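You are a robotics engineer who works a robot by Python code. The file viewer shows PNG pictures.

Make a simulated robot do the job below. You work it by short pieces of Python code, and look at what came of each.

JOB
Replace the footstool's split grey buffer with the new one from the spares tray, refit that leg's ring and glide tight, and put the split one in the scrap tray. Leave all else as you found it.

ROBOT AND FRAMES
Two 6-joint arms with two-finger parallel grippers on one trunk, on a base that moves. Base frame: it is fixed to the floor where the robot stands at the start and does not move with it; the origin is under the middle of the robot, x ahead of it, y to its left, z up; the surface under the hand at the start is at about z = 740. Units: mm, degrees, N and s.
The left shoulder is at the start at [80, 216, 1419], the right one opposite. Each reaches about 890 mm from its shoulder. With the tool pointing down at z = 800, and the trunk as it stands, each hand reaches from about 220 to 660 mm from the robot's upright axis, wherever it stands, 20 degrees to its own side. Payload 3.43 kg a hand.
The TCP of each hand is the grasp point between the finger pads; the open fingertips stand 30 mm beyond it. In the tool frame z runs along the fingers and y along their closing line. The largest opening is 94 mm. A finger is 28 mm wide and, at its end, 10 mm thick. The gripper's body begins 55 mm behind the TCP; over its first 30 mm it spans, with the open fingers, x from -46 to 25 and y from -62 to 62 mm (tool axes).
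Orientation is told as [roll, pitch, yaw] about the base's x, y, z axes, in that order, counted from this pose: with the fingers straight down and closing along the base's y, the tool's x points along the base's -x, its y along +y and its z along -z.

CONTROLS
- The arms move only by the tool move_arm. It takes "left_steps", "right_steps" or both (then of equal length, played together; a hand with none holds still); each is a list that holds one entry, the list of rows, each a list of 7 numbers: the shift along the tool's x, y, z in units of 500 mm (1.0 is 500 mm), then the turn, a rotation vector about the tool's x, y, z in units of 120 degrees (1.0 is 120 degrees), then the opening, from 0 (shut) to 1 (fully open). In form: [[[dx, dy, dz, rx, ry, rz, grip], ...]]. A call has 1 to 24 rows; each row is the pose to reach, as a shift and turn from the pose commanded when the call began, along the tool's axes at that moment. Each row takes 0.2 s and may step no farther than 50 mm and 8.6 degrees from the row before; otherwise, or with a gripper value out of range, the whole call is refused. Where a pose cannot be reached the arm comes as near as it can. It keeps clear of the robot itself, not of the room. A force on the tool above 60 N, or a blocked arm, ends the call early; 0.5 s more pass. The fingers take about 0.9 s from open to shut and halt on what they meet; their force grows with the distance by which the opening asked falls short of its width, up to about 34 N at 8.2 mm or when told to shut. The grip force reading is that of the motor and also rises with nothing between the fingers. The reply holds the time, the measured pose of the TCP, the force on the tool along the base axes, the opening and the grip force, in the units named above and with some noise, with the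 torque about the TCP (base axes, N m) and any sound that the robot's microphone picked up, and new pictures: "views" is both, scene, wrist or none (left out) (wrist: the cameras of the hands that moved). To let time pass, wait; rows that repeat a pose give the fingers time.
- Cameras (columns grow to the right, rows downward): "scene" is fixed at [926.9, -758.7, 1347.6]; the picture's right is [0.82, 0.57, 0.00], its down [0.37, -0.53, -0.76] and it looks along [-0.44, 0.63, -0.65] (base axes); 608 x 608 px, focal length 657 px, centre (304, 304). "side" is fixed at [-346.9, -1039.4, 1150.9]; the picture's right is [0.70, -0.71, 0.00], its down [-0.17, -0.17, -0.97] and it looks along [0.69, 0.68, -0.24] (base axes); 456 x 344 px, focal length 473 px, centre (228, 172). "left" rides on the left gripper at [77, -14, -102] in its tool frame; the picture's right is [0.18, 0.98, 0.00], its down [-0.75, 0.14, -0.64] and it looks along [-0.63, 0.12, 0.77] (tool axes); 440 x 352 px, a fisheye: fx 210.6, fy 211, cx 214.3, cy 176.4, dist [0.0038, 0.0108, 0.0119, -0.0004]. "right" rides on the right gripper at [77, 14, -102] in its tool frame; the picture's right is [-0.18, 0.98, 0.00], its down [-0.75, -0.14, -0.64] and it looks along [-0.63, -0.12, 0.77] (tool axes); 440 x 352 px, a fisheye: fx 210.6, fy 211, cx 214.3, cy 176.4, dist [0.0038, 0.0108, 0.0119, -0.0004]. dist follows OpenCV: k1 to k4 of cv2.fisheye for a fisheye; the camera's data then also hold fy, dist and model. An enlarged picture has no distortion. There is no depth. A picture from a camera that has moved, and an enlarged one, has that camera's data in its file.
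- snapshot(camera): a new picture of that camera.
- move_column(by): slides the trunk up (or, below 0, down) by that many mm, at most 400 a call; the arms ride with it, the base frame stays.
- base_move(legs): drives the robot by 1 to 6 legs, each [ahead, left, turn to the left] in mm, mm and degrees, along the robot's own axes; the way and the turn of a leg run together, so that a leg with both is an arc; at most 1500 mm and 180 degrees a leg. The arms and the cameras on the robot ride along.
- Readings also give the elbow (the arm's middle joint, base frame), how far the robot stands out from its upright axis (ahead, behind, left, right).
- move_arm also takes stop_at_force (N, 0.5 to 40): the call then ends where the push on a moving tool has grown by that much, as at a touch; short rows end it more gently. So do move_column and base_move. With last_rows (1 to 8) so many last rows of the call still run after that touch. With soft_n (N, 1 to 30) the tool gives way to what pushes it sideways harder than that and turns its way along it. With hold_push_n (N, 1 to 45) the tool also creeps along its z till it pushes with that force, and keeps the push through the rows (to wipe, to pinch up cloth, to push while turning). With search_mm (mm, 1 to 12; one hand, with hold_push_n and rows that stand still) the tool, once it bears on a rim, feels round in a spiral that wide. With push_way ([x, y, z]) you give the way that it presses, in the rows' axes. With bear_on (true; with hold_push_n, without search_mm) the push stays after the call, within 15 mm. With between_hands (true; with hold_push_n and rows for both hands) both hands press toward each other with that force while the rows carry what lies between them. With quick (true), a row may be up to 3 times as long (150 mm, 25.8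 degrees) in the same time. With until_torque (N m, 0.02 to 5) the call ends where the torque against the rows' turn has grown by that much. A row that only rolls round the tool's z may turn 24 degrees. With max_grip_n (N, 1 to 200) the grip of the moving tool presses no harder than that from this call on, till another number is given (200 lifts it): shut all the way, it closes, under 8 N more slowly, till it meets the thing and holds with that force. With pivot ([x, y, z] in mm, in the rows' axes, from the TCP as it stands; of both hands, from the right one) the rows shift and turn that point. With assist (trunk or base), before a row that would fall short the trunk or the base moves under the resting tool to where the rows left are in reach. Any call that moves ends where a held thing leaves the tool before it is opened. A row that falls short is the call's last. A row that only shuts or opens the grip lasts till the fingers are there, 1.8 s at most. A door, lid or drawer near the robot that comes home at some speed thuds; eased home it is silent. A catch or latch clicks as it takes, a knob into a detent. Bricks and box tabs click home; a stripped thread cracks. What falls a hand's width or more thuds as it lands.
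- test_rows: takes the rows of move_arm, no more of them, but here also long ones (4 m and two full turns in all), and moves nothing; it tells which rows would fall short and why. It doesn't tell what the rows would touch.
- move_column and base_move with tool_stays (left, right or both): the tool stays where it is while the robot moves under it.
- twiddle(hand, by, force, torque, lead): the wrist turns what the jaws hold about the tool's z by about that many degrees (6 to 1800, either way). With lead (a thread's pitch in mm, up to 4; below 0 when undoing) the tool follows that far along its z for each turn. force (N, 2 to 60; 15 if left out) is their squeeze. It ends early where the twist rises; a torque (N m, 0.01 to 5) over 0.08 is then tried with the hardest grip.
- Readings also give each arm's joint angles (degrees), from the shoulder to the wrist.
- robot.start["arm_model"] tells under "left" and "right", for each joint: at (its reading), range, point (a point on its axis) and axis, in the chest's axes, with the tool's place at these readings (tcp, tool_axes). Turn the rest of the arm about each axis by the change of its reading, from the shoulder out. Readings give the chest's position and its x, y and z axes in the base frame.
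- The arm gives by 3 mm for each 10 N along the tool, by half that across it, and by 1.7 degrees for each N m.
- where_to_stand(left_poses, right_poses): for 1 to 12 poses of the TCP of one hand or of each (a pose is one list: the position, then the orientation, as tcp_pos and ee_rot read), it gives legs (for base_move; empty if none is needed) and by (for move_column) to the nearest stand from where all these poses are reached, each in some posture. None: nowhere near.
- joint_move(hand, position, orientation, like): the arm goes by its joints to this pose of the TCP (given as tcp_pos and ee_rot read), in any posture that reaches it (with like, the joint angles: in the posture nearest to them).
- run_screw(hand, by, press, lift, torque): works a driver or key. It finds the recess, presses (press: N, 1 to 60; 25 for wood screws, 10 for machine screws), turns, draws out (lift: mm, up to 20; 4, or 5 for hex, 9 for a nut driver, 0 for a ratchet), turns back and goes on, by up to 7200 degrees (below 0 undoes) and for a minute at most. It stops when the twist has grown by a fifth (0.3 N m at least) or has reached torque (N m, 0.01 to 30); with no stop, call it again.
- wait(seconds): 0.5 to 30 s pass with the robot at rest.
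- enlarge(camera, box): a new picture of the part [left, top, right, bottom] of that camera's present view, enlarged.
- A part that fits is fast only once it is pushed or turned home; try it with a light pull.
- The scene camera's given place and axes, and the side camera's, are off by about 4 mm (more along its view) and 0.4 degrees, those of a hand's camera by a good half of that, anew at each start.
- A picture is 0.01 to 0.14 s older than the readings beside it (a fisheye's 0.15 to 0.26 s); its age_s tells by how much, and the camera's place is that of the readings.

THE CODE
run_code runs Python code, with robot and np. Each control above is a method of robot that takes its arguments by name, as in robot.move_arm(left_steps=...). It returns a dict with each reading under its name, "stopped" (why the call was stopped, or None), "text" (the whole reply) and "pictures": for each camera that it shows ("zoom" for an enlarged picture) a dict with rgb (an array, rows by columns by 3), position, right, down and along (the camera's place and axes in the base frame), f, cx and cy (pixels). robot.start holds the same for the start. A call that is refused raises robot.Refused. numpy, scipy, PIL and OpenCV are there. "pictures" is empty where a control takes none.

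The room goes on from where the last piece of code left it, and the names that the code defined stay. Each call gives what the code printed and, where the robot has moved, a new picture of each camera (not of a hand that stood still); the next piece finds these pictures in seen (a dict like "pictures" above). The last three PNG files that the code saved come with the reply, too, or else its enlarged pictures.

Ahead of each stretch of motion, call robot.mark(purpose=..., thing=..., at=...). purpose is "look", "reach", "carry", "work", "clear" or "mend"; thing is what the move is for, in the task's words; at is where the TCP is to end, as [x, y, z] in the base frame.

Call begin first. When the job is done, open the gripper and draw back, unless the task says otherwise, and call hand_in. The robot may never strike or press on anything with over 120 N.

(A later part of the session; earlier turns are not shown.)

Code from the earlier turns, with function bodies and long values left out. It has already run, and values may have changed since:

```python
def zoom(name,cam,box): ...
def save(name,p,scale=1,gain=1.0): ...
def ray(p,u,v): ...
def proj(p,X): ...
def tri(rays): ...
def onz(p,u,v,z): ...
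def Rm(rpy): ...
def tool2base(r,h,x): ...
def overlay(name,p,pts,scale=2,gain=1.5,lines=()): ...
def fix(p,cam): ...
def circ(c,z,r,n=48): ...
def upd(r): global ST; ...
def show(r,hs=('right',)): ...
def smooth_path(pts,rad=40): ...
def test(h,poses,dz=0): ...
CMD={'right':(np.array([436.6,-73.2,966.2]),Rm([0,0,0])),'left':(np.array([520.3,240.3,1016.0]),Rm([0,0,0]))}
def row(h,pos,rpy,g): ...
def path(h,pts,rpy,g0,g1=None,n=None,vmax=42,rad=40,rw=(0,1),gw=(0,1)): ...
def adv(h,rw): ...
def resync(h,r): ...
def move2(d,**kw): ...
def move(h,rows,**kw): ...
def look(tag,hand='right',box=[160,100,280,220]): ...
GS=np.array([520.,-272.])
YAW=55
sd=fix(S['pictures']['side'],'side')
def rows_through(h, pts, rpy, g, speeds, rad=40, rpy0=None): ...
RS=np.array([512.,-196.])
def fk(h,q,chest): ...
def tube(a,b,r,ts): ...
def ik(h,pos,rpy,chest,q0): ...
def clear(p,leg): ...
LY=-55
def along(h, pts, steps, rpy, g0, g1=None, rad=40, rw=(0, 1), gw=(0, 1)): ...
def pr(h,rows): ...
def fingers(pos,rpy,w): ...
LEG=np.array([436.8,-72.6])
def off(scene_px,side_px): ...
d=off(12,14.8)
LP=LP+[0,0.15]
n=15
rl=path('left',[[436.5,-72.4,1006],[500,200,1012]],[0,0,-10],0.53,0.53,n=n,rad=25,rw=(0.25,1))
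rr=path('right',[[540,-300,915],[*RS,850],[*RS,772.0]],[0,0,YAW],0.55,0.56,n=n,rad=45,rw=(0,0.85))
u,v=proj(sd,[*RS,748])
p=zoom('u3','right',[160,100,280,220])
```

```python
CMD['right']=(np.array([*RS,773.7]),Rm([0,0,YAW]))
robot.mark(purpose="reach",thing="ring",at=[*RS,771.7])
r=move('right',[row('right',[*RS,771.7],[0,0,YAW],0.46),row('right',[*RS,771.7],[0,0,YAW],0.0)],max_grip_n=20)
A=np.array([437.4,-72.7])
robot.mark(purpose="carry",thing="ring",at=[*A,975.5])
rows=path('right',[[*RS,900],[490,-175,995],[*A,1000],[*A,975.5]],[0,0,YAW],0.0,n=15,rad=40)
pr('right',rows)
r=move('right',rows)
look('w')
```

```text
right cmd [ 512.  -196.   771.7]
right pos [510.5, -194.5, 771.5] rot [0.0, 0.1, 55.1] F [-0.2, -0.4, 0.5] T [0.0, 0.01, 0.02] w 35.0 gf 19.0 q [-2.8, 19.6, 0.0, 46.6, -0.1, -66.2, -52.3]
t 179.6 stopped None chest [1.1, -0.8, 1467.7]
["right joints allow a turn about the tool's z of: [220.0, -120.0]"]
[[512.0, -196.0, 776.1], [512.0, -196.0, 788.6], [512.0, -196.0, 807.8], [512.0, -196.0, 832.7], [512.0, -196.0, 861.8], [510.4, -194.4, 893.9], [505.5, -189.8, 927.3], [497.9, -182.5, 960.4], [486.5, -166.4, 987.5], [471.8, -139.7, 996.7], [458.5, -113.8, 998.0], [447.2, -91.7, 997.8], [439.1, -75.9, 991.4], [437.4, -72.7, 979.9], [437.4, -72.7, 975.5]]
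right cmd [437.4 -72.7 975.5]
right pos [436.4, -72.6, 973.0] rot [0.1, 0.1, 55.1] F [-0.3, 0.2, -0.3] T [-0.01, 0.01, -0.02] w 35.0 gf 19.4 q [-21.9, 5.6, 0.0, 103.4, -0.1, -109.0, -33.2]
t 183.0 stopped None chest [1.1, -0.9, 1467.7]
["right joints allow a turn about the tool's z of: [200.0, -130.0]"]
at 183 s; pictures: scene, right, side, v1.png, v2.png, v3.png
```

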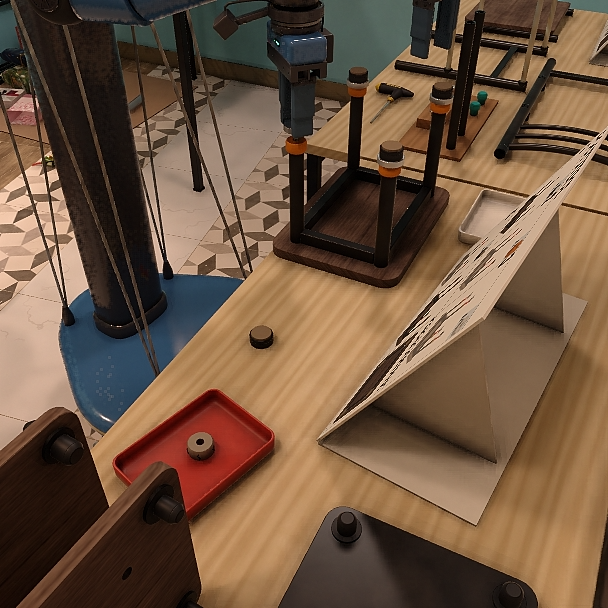

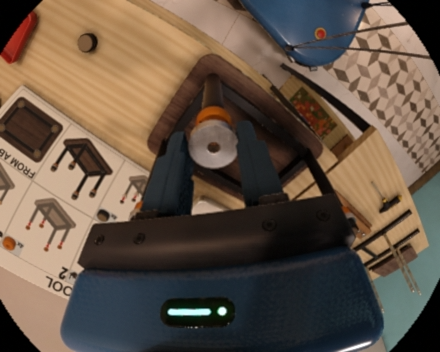

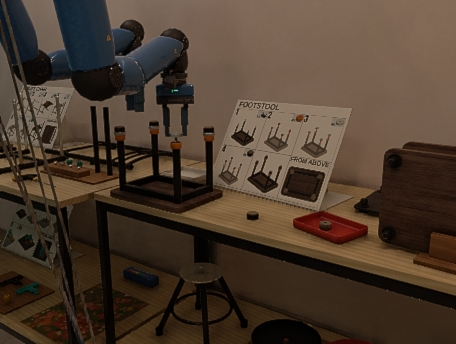

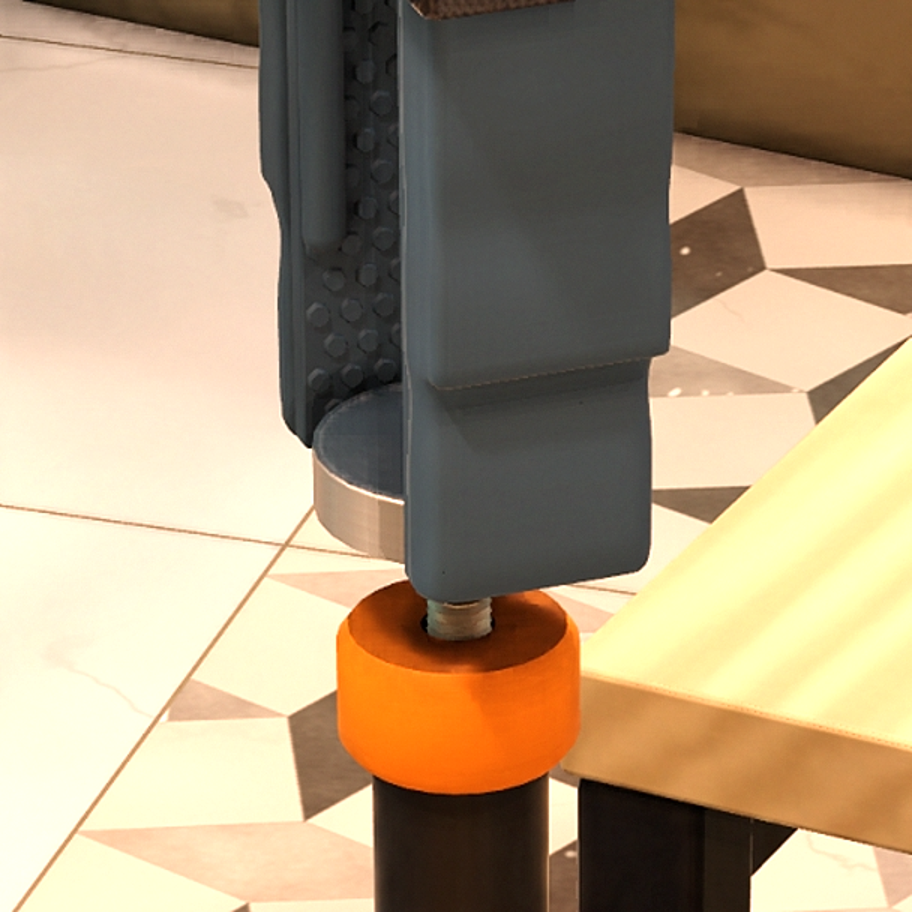

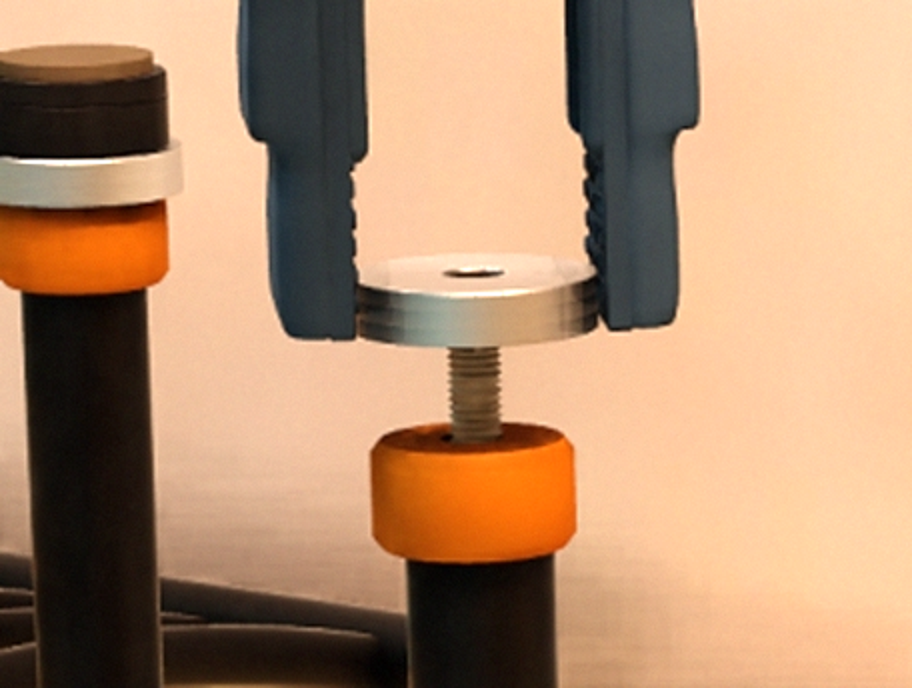

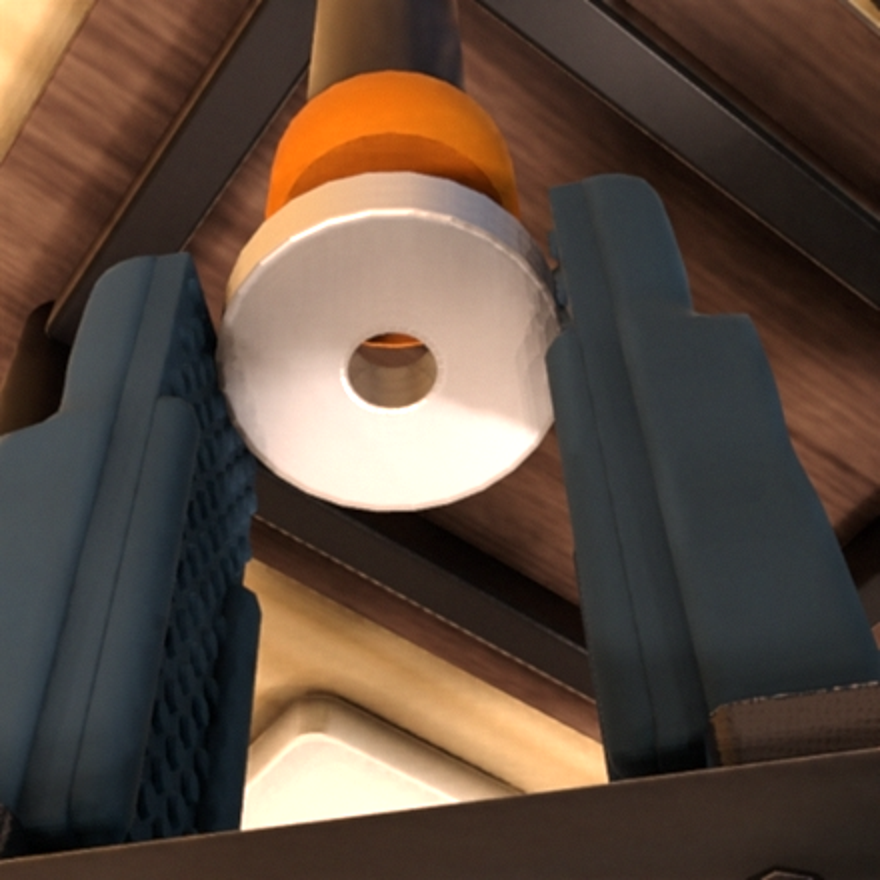

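```python
d=off(3.8,1.8); print(d); A2=A-d
robot.mark(purpose="work",thing="ring (onto the stud)",at=[*A2,957])
r=move('right',[row('right',[*A2,z],[0,0,YAW],0.0) for z in (974.5,972,968.5,964.5,961.5,959.5,958,956.5,955.5,954.5)],stop_at_force=4)
look('x')
```

```text
[0.46 0.14]
right cmd [435.5 -73.5 957.5]
right pos [435.5, -73.5, 957.5] rot [0.0, 0.0, 55.1] F [0.8, 1.1, 1.1] T [0.0, 0.01, -0.01] w 35.0 gf 19.1 q [-21.8, 4.8, 0.0, 101.4, 0.0, -106.1, -33.3]
t 185.4 stopped stopped in row 9 (right hand): the force on the tool changed by as much as was asked; the commanded pose now lies on the row's line, as far along as the tool got chest [1.3, -0.6, 1467.7]
["right joints allow a turn about the tool's z of: [200.0, -130.0]", "stopped in row 9 (right hand): the force on the tool changed by as much as was asked; the commanded pose now lies on the row's line, as far along as the tool got"]
at 185 s; pictures: scene, right, side, v1.png, v2.png, v3.png
```

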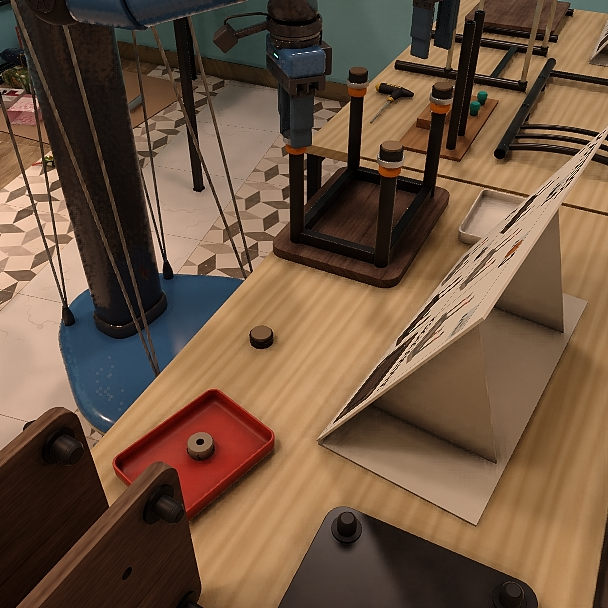

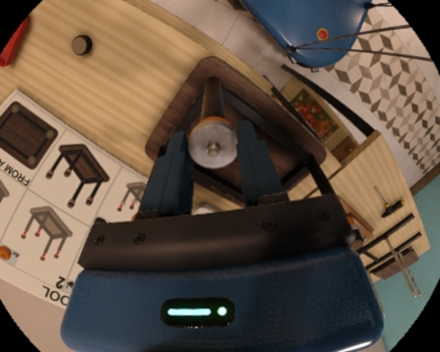

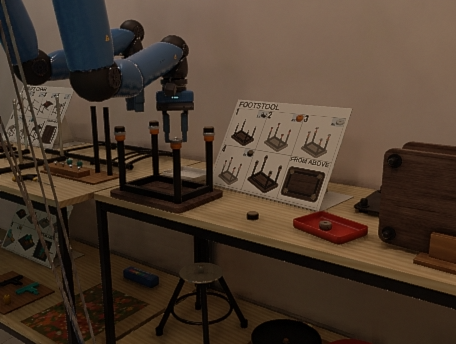

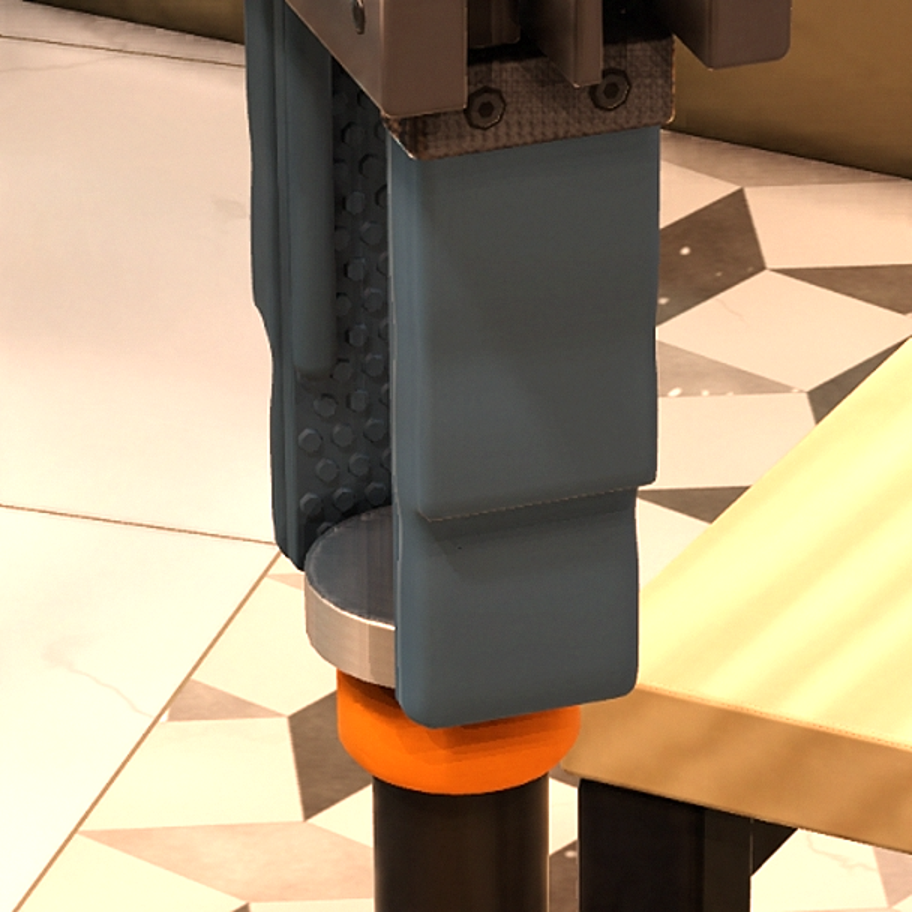

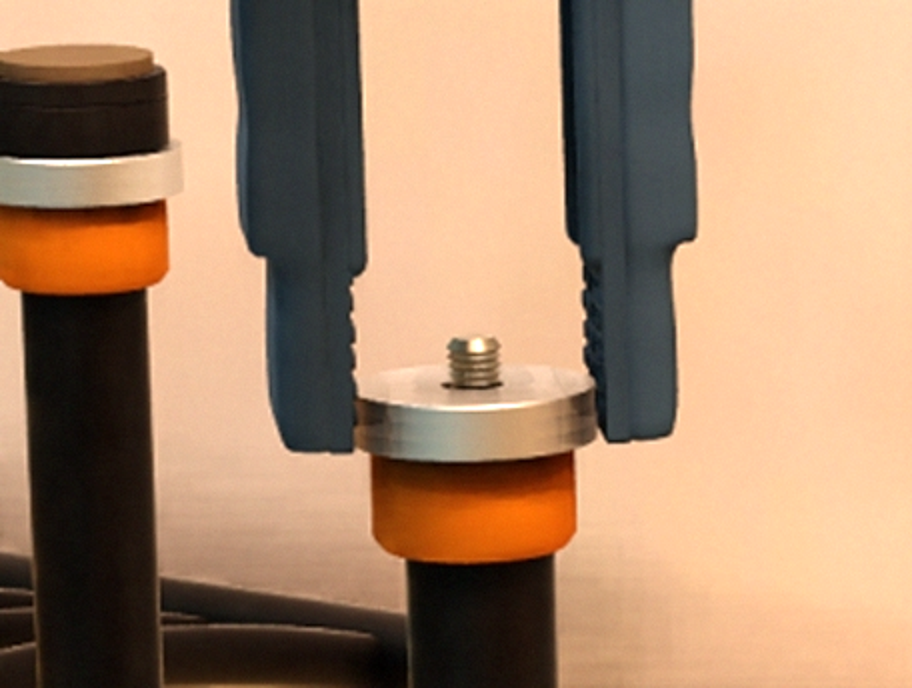

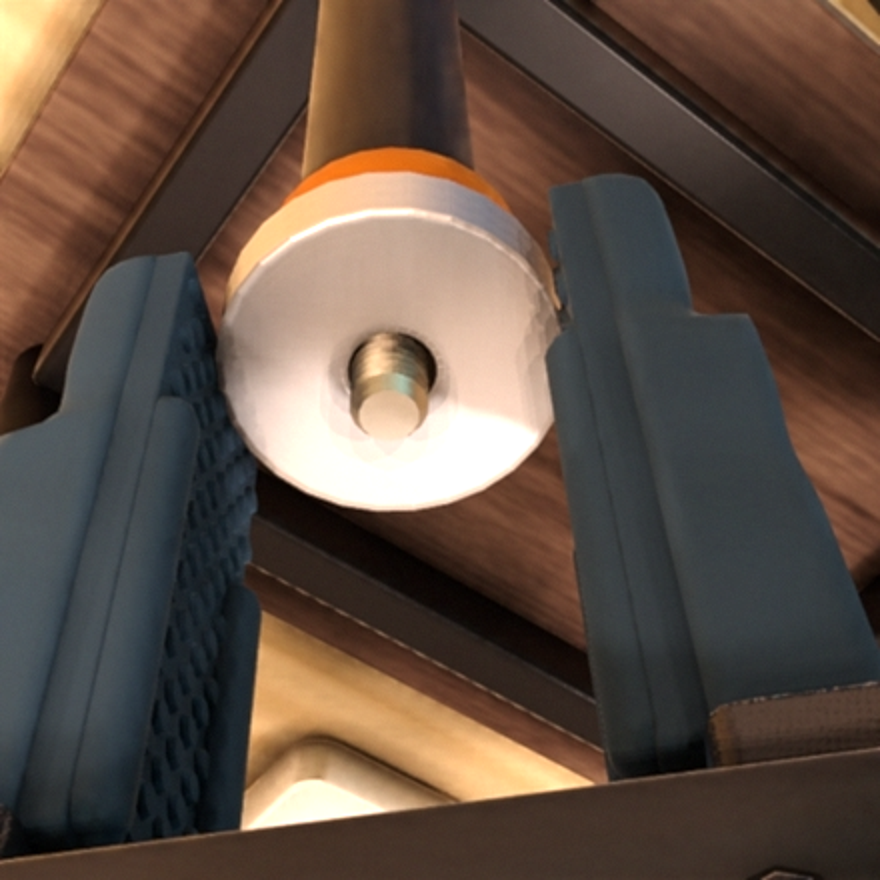

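```python
CMD['right']=(np.array([*A2,956.8]),Rm([0,0,YAW]))
robot.mark(purpose="clear",thing="ring",at=[*A2,956.8])
r=move('right',[row('right',CMD['right'][0],[0,0,YAW],0.55)])
robot.mark(purpose="reach",thing="glide",at=[*GS,771.8])
rows=path('right',[[*A2,1000],[500,-225,975],[*GS,880],[*GS,772]],[0,0,YAW],0.55,0.52,n=16,rad=40)
pr('right',rows)
r=move('right',rows)
u,v=proj(sd,[*GS,752]); p=zoom('y2','side',[u-25,v-19,u+25,v+19]); save('v2',p,2,2)
p=zoom('y3','right',[160,100,280,220]); save('v3',p,2,1.5)
p=zoom('y1','side',[150,118,200,156]); save('v1',p,2,2.3)
```

```text
right cmd [436.94 -72.84 956.8 ]
right pos [435.5, -74.7, 957.1] rot [0.1, 0.0, 55.1] F [-0.1, 0.0, 0.3] T [0.0, 0.03, -0.04] w 52.1 gf 0.1 q [-21.8, 4.7, 0.0, 101.5, 0.0, -106.1, -33.3]
t 185.9 stopped None chest [0.8, -1.1, 1467.7]
["right joints allow a turn about the tool's z of: [200.0, -130.0]"]
[[436.9, -72.8, 961.3], [437.0, -73.1, 974.1], [440.7, -81.8, 990.7], [450.2, -104.9, 994.6], [461.8, -132.8, 990.1], [474.7, -163.9, 985.0], [488.4, -197.1, 979.0], [501.0, -227.3, 961.4], [509.3, -246.9, 930.7], [515.7, -261.9, 898.1], [519.2, -270.1, 865.4], [520.0, -272.0, 835.0], [520.0, -272.0, 809.2], [520.0, -272.0, 789.3], [520.0, -272.0, 776.5], [520.0, -272.0, 772.0]]
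right cmd [ 520. -272.  772.]
right pos [518.4, -272.4, 773.1] rot [-0.1, -0.2, 55.1] F [0.1, 0.5, -0.8] T [0.02, -0.01, 0.01] w 49.9 gf 0.1 q [7.4, 21.8, 0.0, 43.6, 0.0, -65.2, -62.5]
t 189.7 stopped None chest [1.0, -0.8, 1467.7]
["right joints allow a turn about the tool's z of: [230.0, -110.0]"]
at 190 s; pictures: scene, right, side, v2.png, v3.png, v1.png
```

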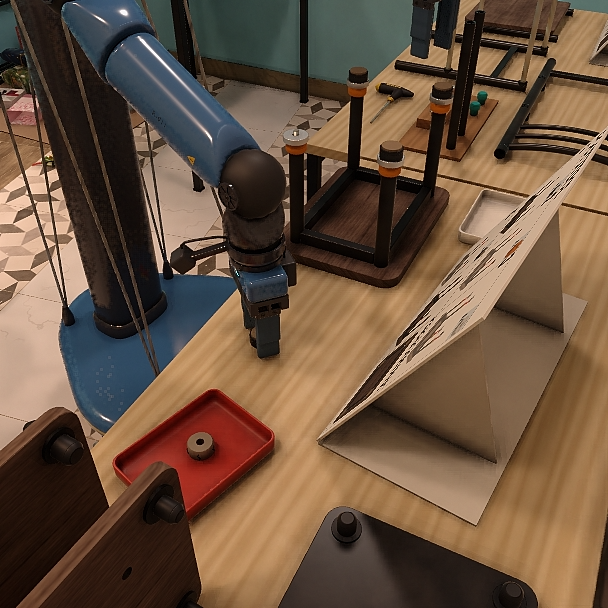

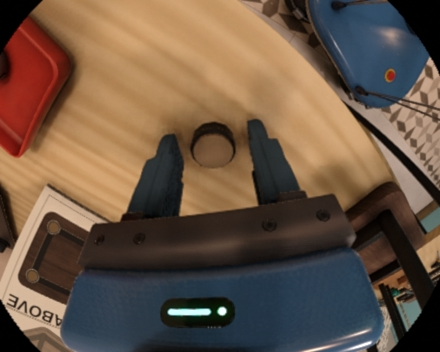

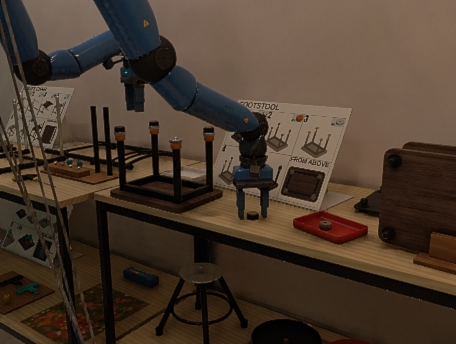

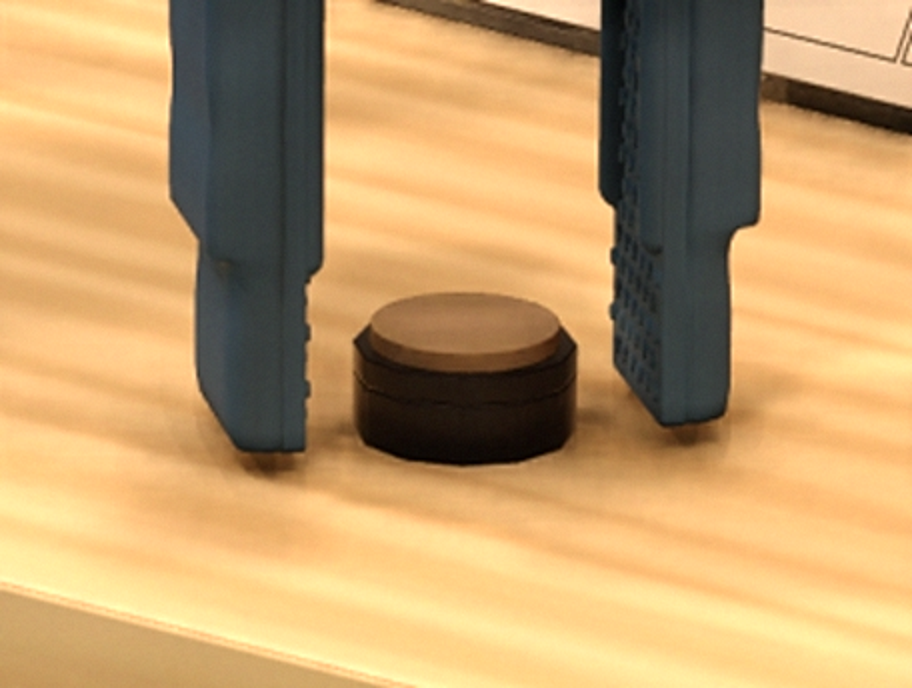

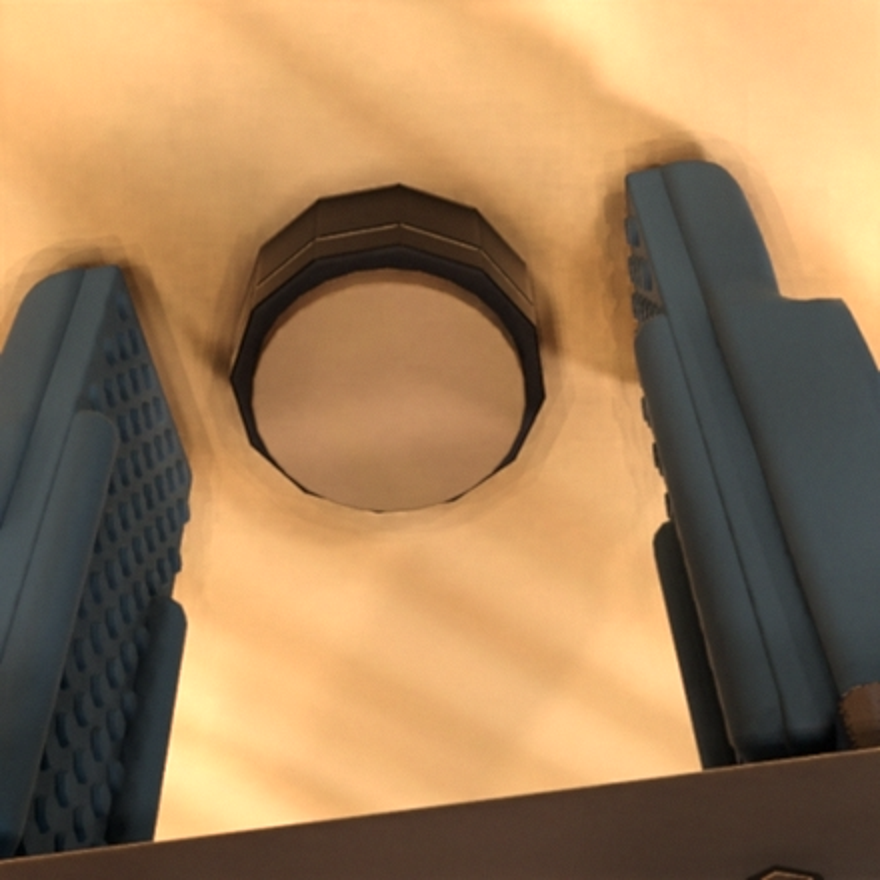

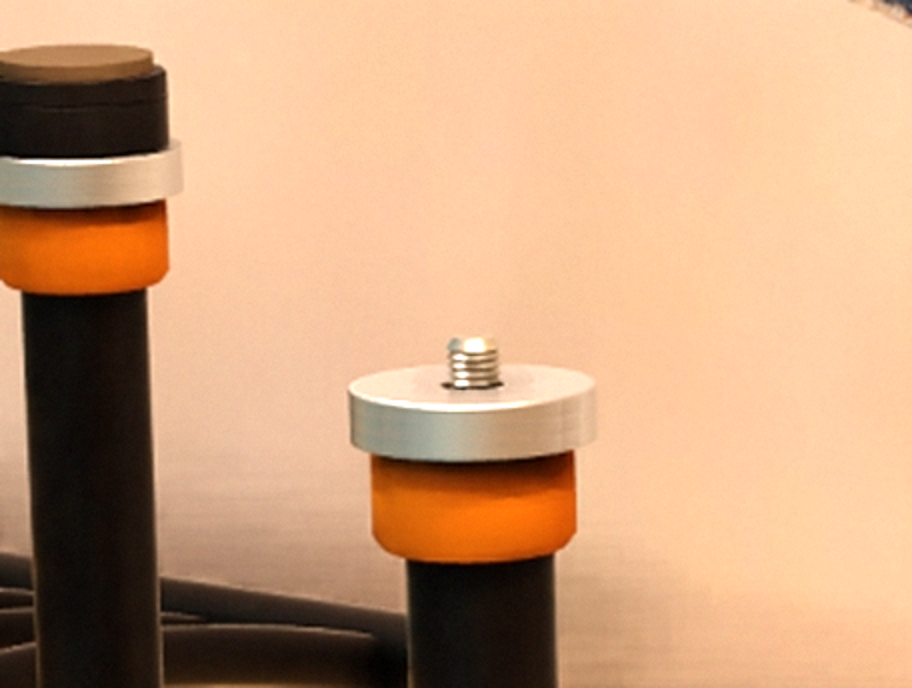

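```python
robot.mark(purpose="reach",thing="glide",at=[*GS,772])
r=move('right',[row('right',[*GS,772],[0,0,YAW],0.0)],max_grip_n=25)
A=np.array([437.5,-72.5]); Y2=145
robot.mark(purpose="carry",thing="glide",at=[*A,976])
rows=path('right',[[*GS,900],[495,-215,995],[*A,1001],[*A,976]],[0,0,Y2],0.0,n=18,rad=45,rw=(0.05,0.97))
print(robot.test_rows(right_steps=[rows])['text'])
r=move('right',rows)
look('z')
```

```text
right cmd [ 520. -272.  772.]
right pos [521.8, -273.1, 772.7] rot [0.0, -0.2, 55.1] F [0.6, 0.4, 0.6] T [-0.01, 0.05, 0.0] w 30.5 gf 22.6 q [7.4, 22.1, 0.0, 42.9, 0.0, -65.0, -62.5]
t 191.0 stopped None chest [1.0, -0.8, 1467.7]
["right joints allow a turn about the tool's z of: [230.0, -110.0]"]
every row is in reach
right cmd [437.5 -72.5 976. ]
right pos [434.8, -72.9, 977.2] rot [0.0, 0.0, 145.5] F [0.5, 0.6, -0.2] T [0.0, 0.0, 0.0] w 30.3 gf 22.8 q [-21.9, 5.4, 0.0, 104.3, -0.1, -109.7, -123.4]
t 195.0 stopped None chest [1.0, -0.8, 1467.7]
["right joints allow a turn about the tool's z of: [290.0, -40.0]"]
at 195 s; pictures: scene, right, side, v1.png, v2.png, v3.png
```

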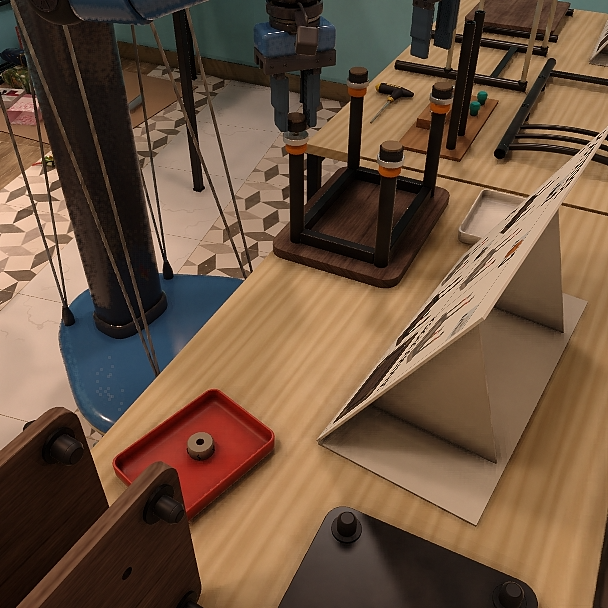

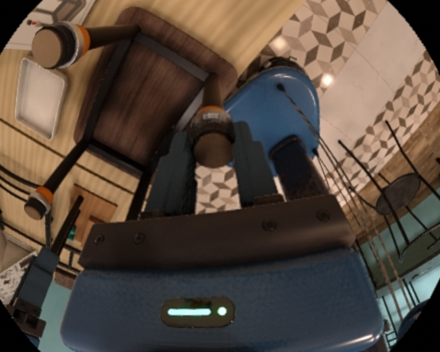

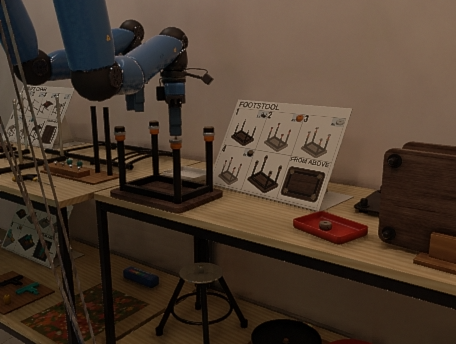

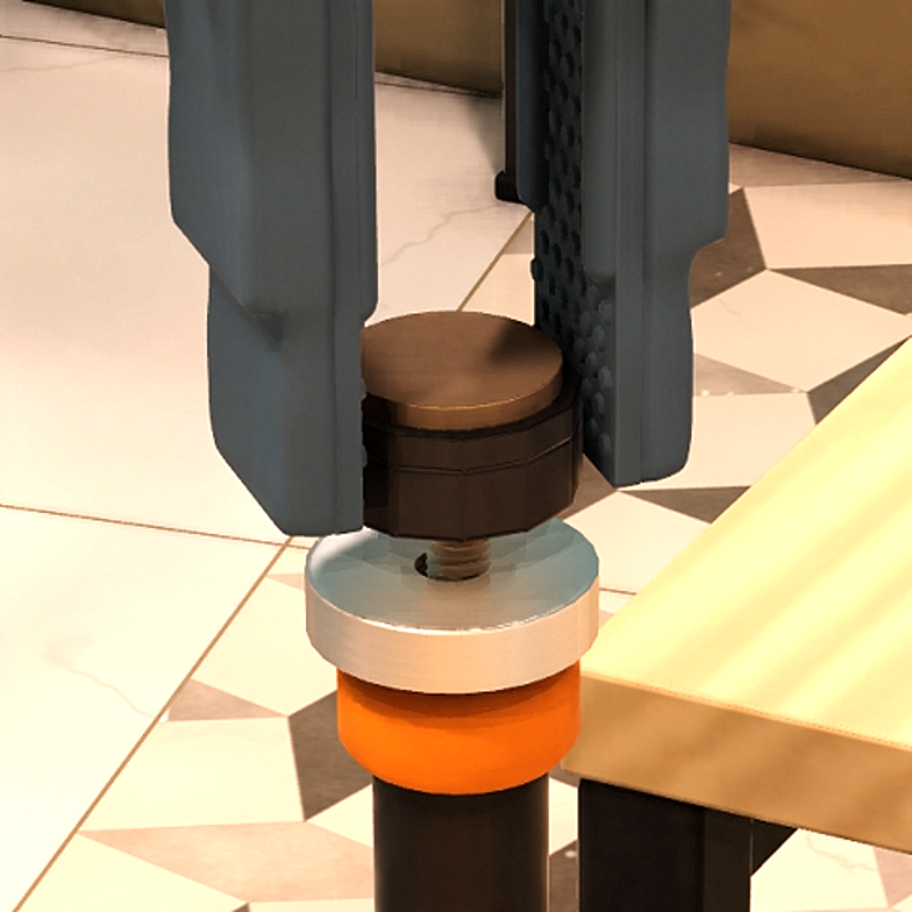

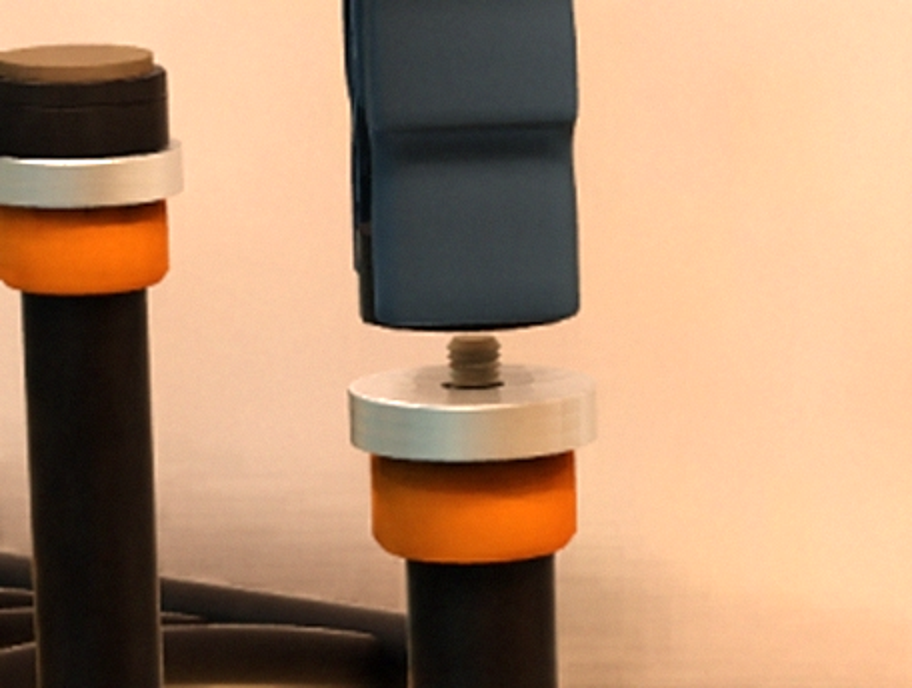

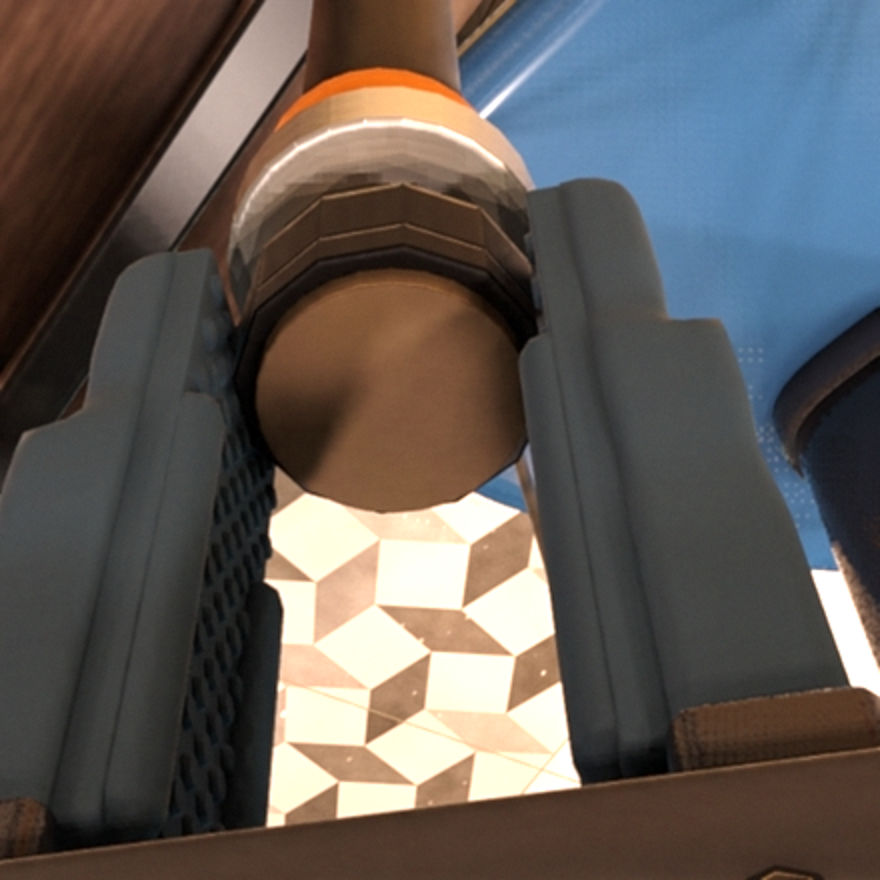

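```python
d=off(-8,-2.8); print(d); A3=A-d
robot.mark(purpose="work",thing="glide (onto the stud)",at=[*A3,971])
z0=976
r=move('right',[row('right',[*A3,z],[0,0,Y2],0.0) for z in (975.3,973.8,972.5,971.5,970.5,969.5,968.5,967.5)],stop_at_force=3)
look('A')
```

```text
[-0.88 -0.43]
right cmd [436.8 -72.2 971.3]
right pos [436.8, -72.2, 971.3] rot [0.0, -0.1, 145.4] F [-2.1, -0.8, 0.4] T [0.03, 0.03, 0.0] w 30.3 gf 22.8 q [-21.9, 5.4, 0.0, 103.2, -0.1, -108.7, -123.5]
t 196.6 stopped stopped in row 6 (right hand): the force on the tool changed by as much as was asked; the commanded pose now lies on the row's line, as far along as the tool got chest [0.9, -0.8, 1467.7]
["right joints allow a turn about the tool's z of: [290.0, -40.0]", "stopped in row 6 (right hand): the force on the tool changed by as much as was asked; the commanded pose now lies on the row's line, as far along as the tool got"]
at 197 s; pictures: scene, right, side, v1.png, v2.png, v3.png
```

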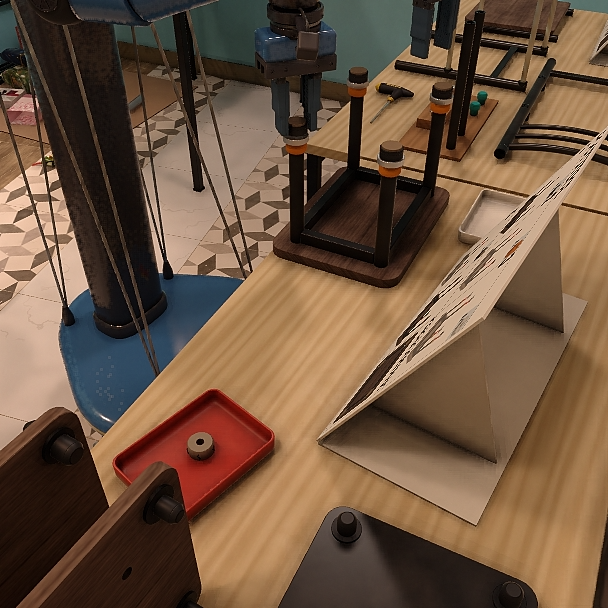

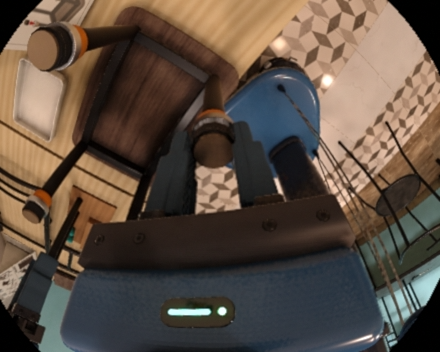

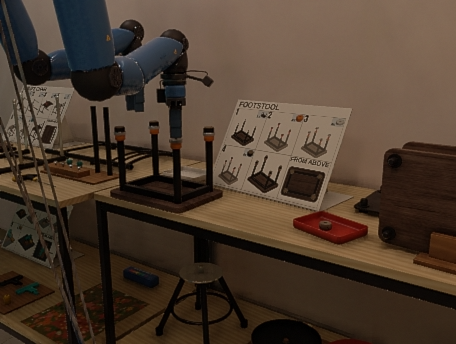

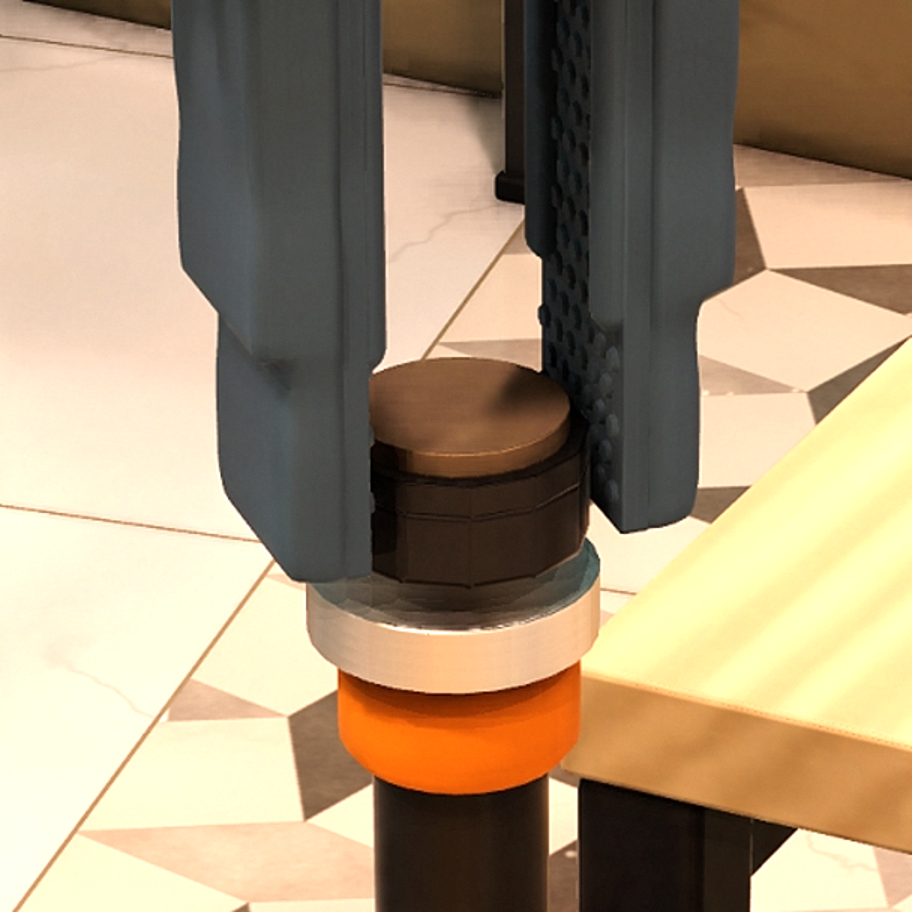

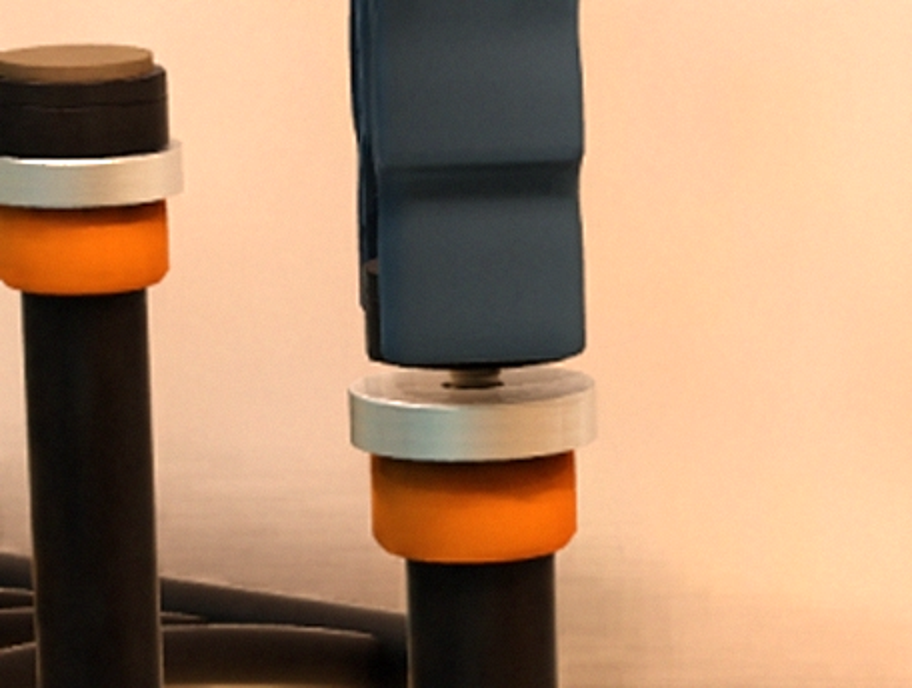

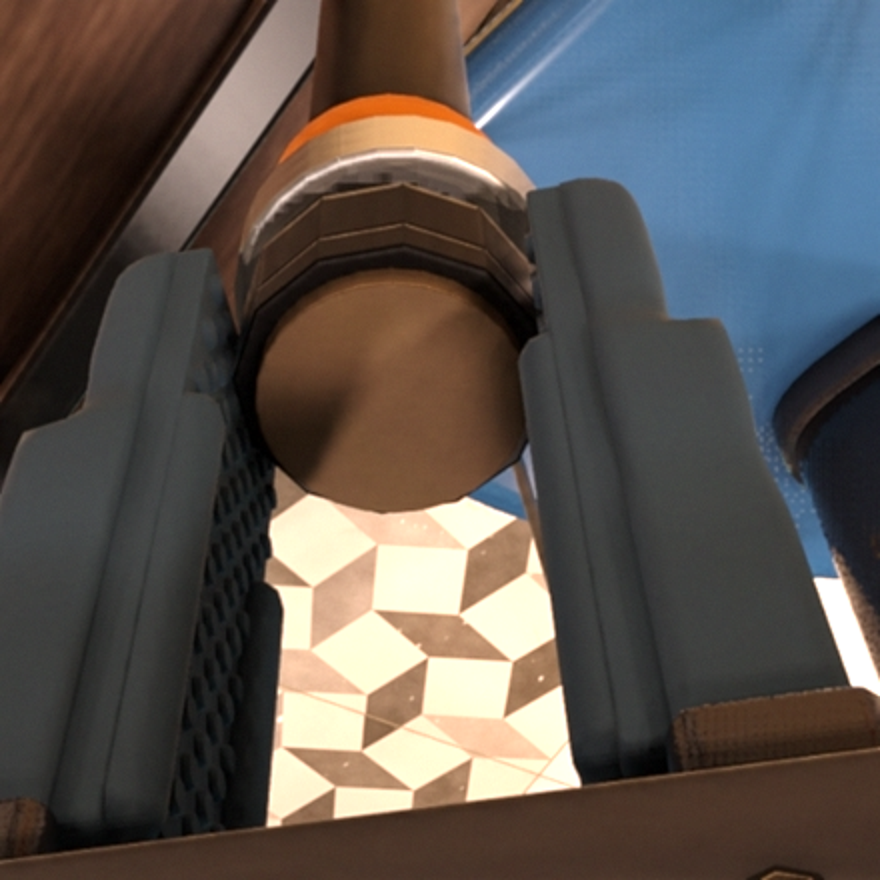

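```python
robot.mark(purpose="work",thing="glide (screw on)",at=[*LEG,970])
steps=np.array([6,12,18,22,22,22,22,22,22,22,22,22,18,12,6.]); ang=np.cumsum(steps); print(ang[-1])
rows=[[0,0,0,0,0,float(a/120),0.0] for a in ang]
r=move('right',rows,hold_push_n=4,until_torque=0.25)
look('B')
```

```text
270.0
right cmd [437.  -73.3 970.9]
right pos [437.0, -73.3, 970.9] rot [0.0, -0.1, -125.1] F [-1.5, -3.7, 3.7] T [-0.02, 0.01, 0.05] w 30.3 gf 22.8 q [-21.9, 5.5, 0.0, 102.9, -0.1, -108.5, 147.0]
t 200.4 stopped None chest [-0.1, -0.4, 1466.5]
["right joints allow a turn about the tool's z of: [20.0, -310.0]"]
at 200 s; pictures: scene, right, side, v1.png, v2.png, v3.png
```

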